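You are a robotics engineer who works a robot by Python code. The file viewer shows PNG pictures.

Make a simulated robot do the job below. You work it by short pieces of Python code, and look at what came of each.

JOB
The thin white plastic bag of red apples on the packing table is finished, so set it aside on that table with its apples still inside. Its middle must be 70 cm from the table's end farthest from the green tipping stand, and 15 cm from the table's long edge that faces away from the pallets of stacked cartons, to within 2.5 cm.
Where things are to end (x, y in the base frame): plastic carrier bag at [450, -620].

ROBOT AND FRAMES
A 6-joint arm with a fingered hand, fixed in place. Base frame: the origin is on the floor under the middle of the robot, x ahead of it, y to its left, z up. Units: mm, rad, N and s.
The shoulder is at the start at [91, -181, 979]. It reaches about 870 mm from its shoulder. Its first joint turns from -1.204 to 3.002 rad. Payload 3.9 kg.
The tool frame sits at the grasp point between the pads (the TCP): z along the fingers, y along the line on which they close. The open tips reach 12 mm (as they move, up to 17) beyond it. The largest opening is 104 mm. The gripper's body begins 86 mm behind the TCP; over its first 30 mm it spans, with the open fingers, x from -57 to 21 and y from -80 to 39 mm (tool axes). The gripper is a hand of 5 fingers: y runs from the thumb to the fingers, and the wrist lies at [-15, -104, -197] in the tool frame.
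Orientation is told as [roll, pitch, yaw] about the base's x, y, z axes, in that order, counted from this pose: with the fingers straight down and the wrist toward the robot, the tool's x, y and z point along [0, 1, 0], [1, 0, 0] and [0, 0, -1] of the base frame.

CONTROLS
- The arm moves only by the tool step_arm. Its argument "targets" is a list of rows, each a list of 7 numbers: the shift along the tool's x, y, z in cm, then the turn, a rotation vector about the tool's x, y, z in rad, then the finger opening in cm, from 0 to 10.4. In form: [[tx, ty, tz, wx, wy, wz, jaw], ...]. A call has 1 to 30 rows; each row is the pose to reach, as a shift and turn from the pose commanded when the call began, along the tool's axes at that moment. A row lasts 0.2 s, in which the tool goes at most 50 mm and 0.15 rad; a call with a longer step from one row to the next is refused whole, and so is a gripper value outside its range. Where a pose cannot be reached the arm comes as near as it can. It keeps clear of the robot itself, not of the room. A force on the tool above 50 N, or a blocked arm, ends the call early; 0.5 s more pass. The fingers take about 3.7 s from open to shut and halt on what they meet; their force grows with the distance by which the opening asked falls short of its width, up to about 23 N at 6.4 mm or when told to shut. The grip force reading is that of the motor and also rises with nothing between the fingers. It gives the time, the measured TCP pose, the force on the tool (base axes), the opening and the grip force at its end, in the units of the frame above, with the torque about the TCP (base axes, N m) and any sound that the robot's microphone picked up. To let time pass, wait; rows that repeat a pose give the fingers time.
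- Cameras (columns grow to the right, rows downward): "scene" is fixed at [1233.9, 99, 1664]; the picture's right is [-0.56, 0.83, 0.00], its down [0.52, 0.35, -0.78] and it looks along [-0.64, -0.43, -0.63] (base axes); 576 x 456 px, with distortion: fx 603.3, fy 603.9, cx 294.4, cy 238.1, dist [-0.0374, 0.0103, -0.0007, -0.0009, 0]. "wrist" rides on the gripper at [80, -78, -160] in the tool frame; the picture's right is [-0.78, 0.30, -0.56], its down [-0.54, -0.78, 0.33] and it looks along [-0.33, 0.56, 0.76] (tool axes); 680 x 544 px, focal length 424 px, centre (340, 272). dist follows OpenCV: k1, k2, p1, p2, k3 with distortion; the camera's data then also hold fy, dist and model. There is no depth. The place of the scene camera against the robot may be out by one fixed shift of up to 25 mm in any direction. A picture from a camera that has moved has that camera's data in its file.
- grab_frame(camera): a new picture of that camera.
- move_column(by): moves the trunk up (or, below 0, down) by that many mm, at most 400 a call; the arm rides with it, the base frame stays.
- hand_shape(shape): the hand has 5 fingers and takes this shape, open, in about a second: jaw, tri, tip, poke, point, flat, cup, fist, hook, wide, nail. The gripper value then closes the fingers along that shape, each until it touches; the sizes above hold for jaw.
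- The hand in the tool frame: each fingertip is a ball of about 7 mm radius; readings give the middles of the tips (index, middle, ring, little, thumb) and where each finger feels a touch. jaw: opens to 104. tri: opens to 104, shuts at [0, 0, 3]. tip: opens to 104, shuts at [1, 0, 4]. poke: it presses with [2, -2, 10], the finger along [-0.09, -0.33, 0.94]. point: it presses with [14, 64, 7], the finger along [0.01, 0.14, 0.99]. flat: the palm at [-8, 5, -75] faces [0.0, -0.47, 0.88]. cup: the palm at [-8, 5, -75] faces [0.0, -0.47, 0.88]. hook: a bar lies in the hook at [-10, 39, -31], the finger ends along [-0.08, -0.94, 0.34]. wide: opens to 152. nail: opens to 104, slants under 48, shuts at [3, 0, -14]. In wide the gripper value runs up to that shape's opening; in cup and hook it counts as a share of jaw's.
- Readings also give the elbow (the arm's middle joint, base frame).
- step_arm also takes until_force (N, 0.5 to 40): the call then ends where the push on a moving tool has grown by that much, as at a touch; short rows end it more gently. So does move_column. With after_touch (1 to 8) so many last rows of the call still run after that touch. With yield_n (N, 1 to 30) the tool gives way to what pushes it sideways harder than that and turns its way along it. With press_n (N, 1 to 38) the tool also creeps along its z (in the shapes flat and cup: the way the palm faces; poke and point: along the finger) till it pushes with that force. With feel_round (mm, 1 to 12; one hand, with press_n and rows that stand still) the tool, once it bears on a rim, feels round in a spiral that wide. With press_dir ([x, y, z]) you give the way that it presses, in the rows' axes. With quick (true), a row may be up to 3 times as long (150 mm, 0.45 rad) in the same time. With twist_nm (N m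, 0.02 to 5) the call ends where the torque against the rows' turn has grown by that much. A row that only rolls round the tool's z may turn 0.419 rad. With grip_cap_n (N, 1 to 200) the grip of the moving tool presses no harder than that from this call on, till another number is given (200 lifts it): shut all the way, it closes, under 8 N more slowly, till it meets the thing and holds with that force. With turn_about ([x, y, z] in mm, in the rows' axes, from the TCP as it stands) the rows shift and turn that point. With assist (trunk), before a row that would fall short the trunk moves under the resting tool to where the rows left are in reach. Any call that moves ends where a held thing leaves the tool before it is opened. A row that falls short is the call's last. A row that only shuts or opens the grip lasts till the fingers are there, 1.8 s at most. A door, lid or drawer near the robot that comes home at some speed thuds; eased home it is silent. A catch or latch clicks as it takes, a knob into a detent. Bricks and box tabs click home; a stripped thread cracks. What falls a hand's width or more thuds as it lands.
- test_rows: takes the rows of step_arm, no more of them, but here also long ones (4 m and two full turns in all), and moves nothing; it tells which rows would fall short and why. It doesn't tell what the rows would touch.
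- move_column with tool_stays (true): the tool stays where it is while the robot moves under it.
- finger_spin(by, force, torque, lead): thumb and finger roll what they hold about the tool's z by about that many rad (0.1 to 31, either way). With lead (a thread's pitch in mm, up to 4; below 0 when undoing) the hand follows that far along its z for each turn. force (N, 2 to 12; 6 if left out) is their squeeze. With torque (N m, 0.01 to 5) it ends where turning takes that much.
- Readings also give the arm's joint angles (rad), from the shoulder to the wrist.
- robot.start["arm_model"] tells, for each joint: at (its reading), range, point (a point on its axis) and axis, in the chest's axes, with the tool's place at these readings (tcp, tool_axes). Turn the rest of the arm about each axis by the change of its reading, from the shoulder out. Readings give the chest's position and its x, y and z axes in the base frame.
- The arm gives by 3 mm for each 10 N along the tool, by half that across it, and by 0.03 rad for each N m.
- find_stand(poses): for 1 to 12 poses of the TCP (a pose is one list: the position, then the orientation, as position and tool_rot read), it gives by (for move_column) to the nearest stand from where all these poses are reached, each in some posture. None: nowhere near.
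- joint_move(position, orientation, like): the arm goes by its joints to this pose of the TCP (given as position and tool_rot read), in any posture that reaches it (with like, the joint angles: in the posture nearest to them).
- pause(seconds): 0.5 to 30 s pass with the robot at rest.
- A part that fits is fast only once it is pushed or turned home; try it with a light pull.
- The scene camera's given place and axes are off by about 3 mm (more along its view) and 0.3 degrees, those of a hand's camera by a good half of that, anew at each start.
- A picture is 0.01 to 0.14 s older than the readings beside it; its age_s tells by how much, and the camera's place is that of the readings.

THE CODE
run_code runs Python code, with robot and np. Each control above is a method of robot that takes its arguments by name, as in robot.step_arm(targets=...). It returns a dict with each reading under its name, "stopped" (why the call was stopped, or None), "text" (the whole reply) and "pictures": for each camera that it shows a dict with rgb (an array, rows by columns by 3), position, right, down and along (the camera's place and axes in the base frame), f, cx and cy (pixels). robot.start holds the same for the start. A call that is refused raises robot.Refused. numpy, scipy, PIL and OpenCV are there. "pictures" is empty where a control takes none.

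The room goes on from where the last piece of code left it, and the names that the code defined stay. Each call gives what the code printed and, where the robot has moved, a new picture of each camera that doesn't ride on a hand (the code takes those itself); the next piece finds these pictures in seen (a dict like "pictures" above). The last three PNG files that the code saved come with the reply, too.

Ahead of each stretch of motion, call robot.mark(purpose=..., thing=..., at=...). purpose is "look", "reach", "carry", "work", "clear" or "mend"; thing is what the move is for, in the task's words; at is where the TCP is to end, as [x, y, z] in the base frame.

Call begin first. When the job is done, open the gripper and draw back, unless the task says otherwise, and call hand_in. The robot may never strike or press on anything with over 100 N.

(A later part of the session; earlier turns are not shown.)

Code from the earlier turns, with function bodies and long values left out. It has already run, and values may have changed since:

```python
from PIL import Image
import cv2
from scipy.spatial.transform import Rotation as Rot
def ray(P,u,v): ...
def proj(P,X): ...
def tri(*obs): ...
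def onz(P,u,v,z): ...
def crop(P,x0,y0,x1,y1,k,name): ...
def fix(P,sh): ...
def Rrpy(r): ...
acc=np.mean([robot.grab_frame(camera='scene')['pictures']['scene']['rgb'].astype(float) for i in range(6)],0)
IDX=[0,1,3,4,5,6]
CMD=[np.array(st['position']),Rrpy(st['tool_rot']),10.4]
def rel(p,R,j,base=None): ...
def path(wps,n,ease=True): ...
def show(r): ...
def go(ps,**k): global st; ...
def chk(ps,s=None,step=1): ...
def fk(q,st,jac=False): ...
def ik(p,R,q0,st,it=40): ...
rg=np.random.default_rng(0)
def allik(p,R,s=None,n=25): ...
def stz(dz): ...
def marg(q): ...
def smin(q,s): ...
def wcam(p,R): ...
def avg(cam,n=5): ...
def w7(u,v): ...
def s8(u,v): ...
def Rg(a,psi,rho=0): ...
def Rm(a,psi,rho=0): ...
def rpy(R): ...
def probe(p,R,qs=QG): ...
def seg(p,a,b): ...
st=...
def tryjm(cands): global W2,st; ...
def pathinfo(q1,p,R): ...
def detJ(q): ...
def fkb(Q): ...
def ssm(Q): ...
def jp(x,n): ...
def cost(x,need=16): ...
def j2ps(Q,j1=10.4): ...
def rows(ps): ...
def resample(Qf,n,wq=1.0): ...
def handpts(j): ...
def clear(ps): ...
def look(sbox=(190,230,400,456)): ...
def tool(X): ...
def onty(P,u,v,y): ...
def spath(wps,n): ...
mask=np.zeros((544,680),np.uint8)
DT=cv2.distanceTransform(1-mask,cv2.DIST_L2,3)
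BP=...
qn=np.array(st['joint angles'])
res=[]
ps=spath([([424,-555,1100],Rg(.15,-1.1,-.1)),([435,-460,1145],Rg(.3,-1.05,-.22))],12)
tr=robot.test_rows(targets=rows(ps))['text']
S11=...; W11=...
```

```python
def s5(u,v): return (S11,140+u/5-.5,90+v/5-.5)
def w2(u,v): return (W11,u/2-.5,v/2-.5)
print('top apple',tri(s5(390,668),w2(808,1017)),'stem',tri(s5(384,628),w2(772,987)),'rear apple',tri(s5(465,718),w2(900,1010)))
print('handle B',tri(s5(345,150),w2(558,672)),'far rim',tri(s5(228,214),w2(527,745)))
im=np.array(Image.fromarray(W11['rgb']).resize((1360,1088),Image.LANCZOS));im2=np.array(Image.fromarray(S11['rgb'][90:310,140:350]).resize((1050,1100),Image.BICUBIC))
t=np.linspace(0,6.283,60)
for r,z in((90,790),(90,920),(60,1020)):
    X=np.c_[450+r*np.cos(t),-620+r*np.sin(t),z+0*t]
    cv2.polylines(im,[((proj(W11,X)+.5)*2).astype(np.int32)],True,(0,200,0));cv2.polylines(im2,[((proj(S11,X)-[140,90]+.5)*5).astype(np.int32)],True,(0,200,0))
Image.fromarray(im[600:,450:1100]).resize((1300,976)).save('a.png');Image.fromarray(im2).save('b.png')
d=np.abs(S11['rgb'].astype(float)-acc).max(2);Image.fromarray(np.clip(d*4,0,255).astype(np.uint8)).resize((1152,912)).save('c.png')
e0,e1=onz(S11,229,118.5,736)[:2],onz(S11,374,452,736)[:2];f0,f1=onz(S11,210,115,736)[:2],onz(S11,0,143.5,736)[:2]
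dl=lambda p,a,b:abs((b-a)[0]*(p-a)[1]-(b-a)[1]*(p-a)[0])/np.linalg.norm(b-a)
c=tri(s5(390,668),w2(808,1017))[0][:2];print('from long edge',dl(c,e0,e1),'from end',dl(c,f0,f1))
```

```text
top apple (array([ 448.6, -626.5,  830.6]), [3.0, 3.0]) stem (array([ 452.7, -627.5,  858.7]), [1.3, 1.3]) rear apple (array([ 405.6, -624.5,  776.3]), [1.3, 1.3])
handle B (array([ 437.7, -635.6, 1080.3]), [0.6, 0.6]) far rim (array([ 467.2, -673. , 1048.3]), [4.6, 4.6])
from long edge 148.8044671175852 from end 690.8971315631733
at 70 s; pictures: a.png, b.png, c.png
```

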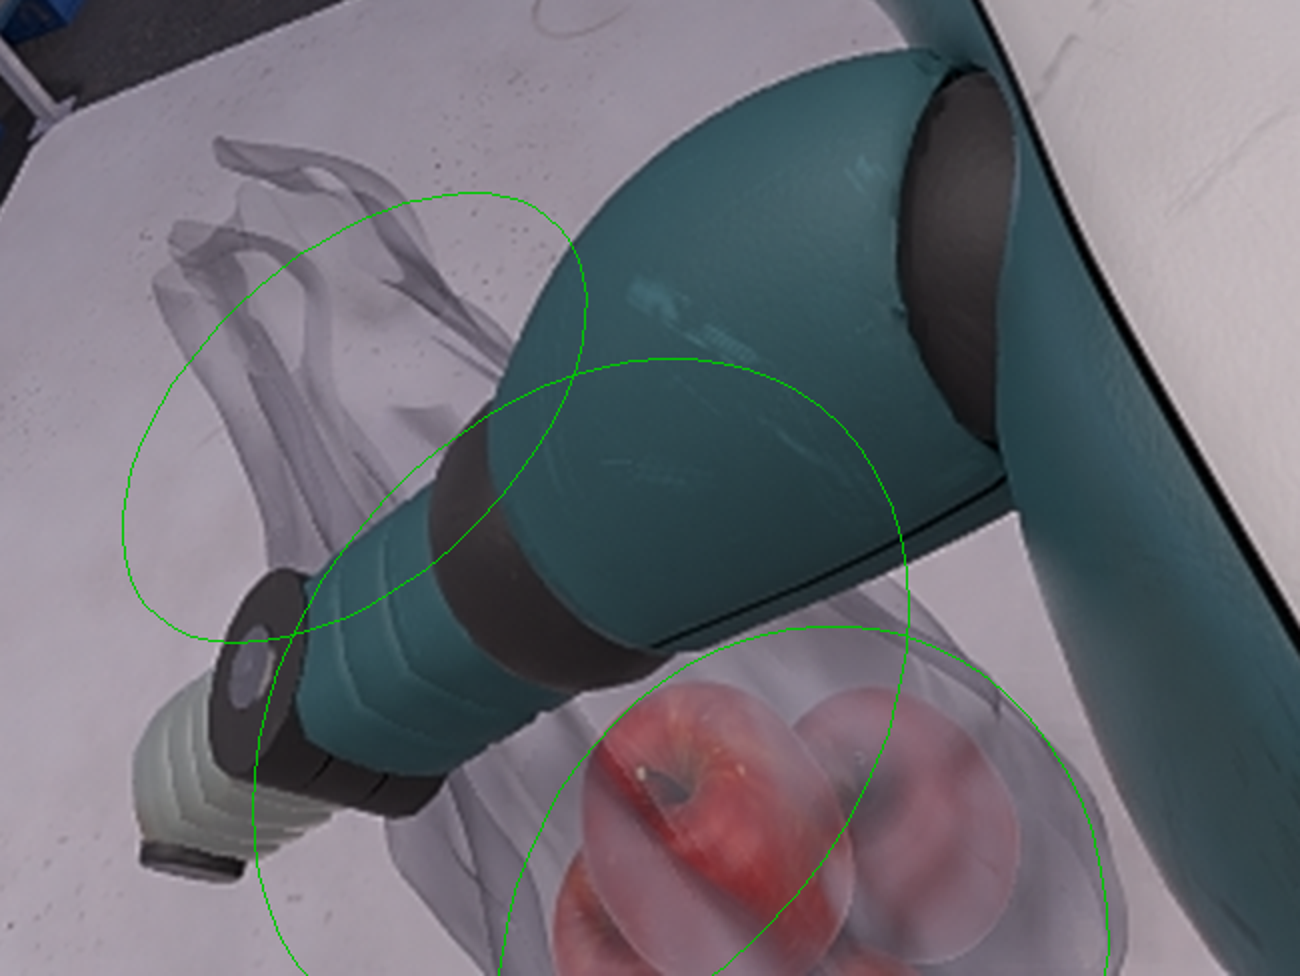

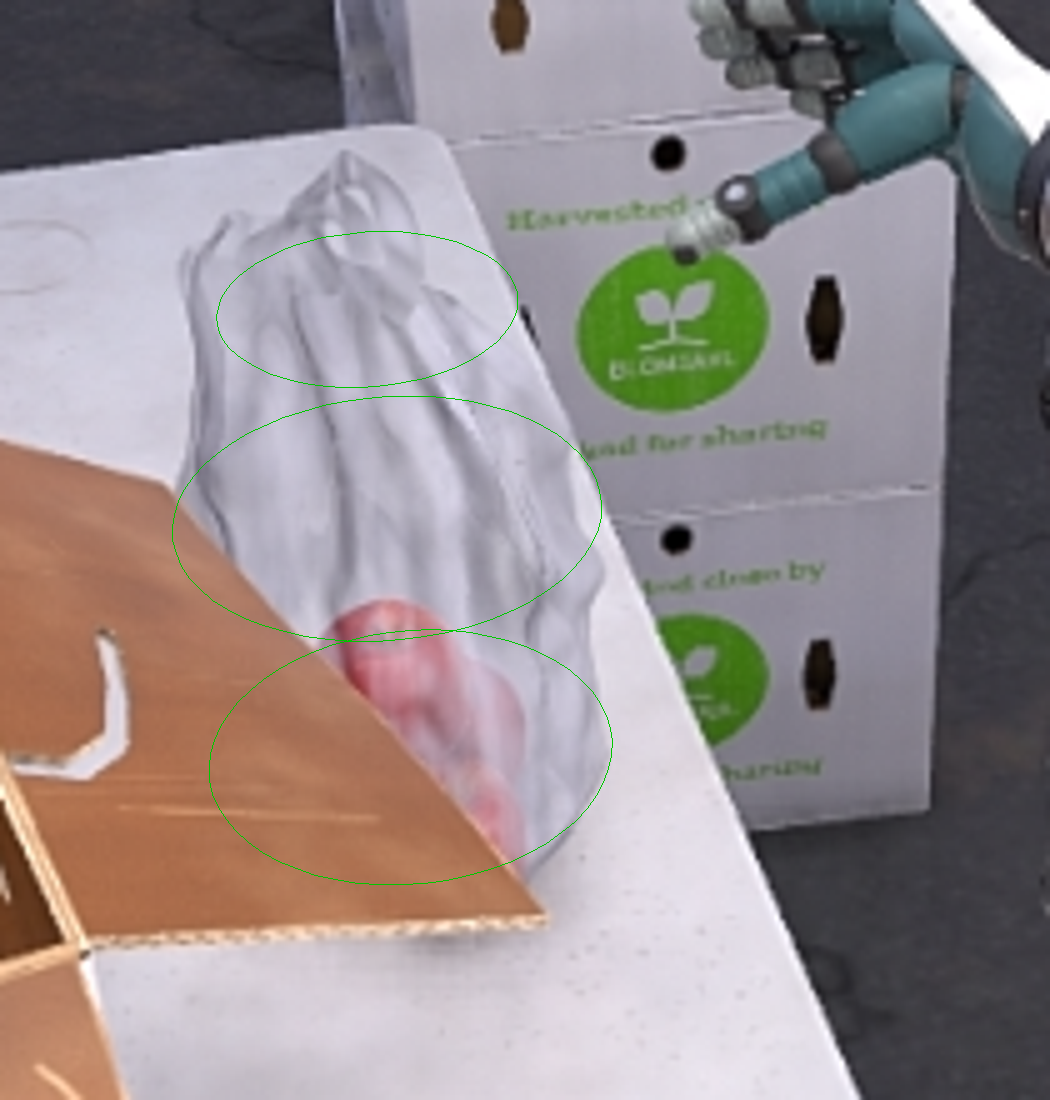

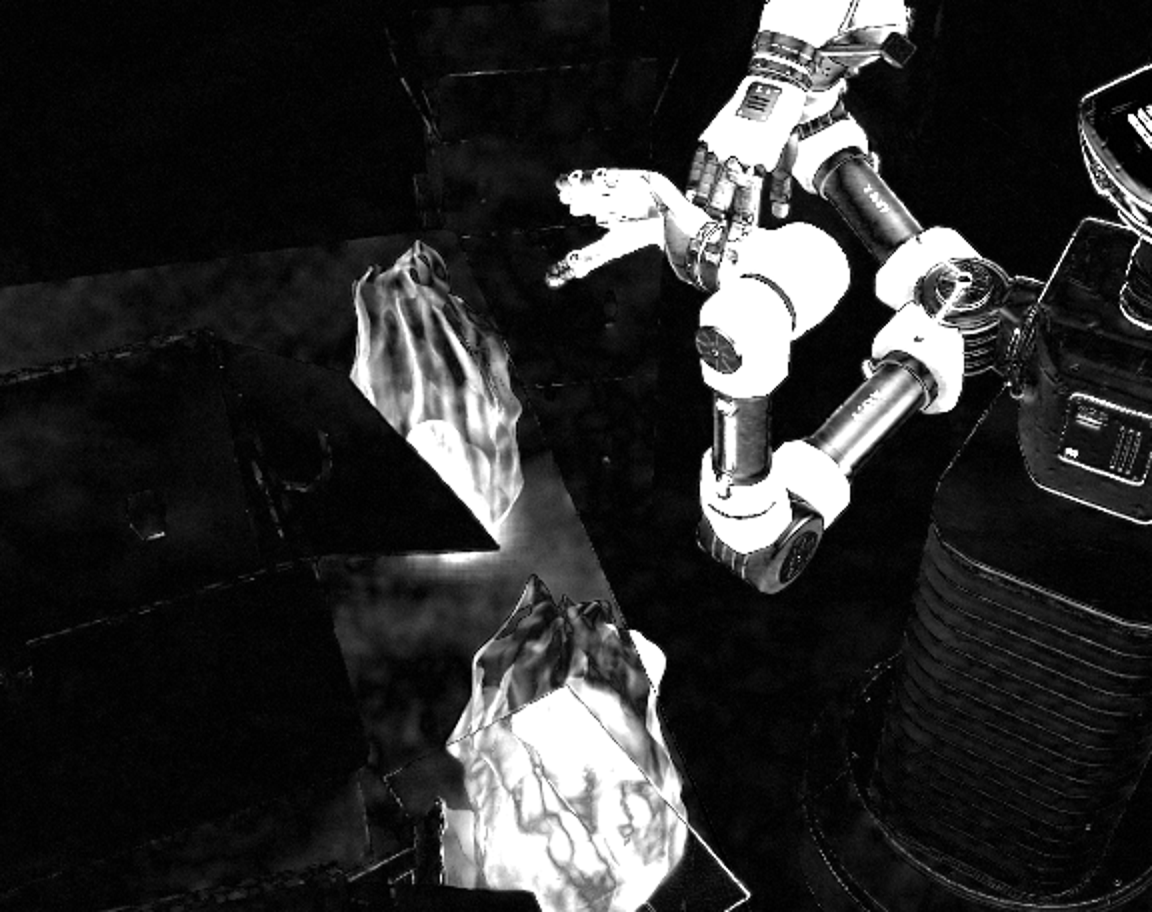

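Request:
hand_in()

```text
Handed in.
```

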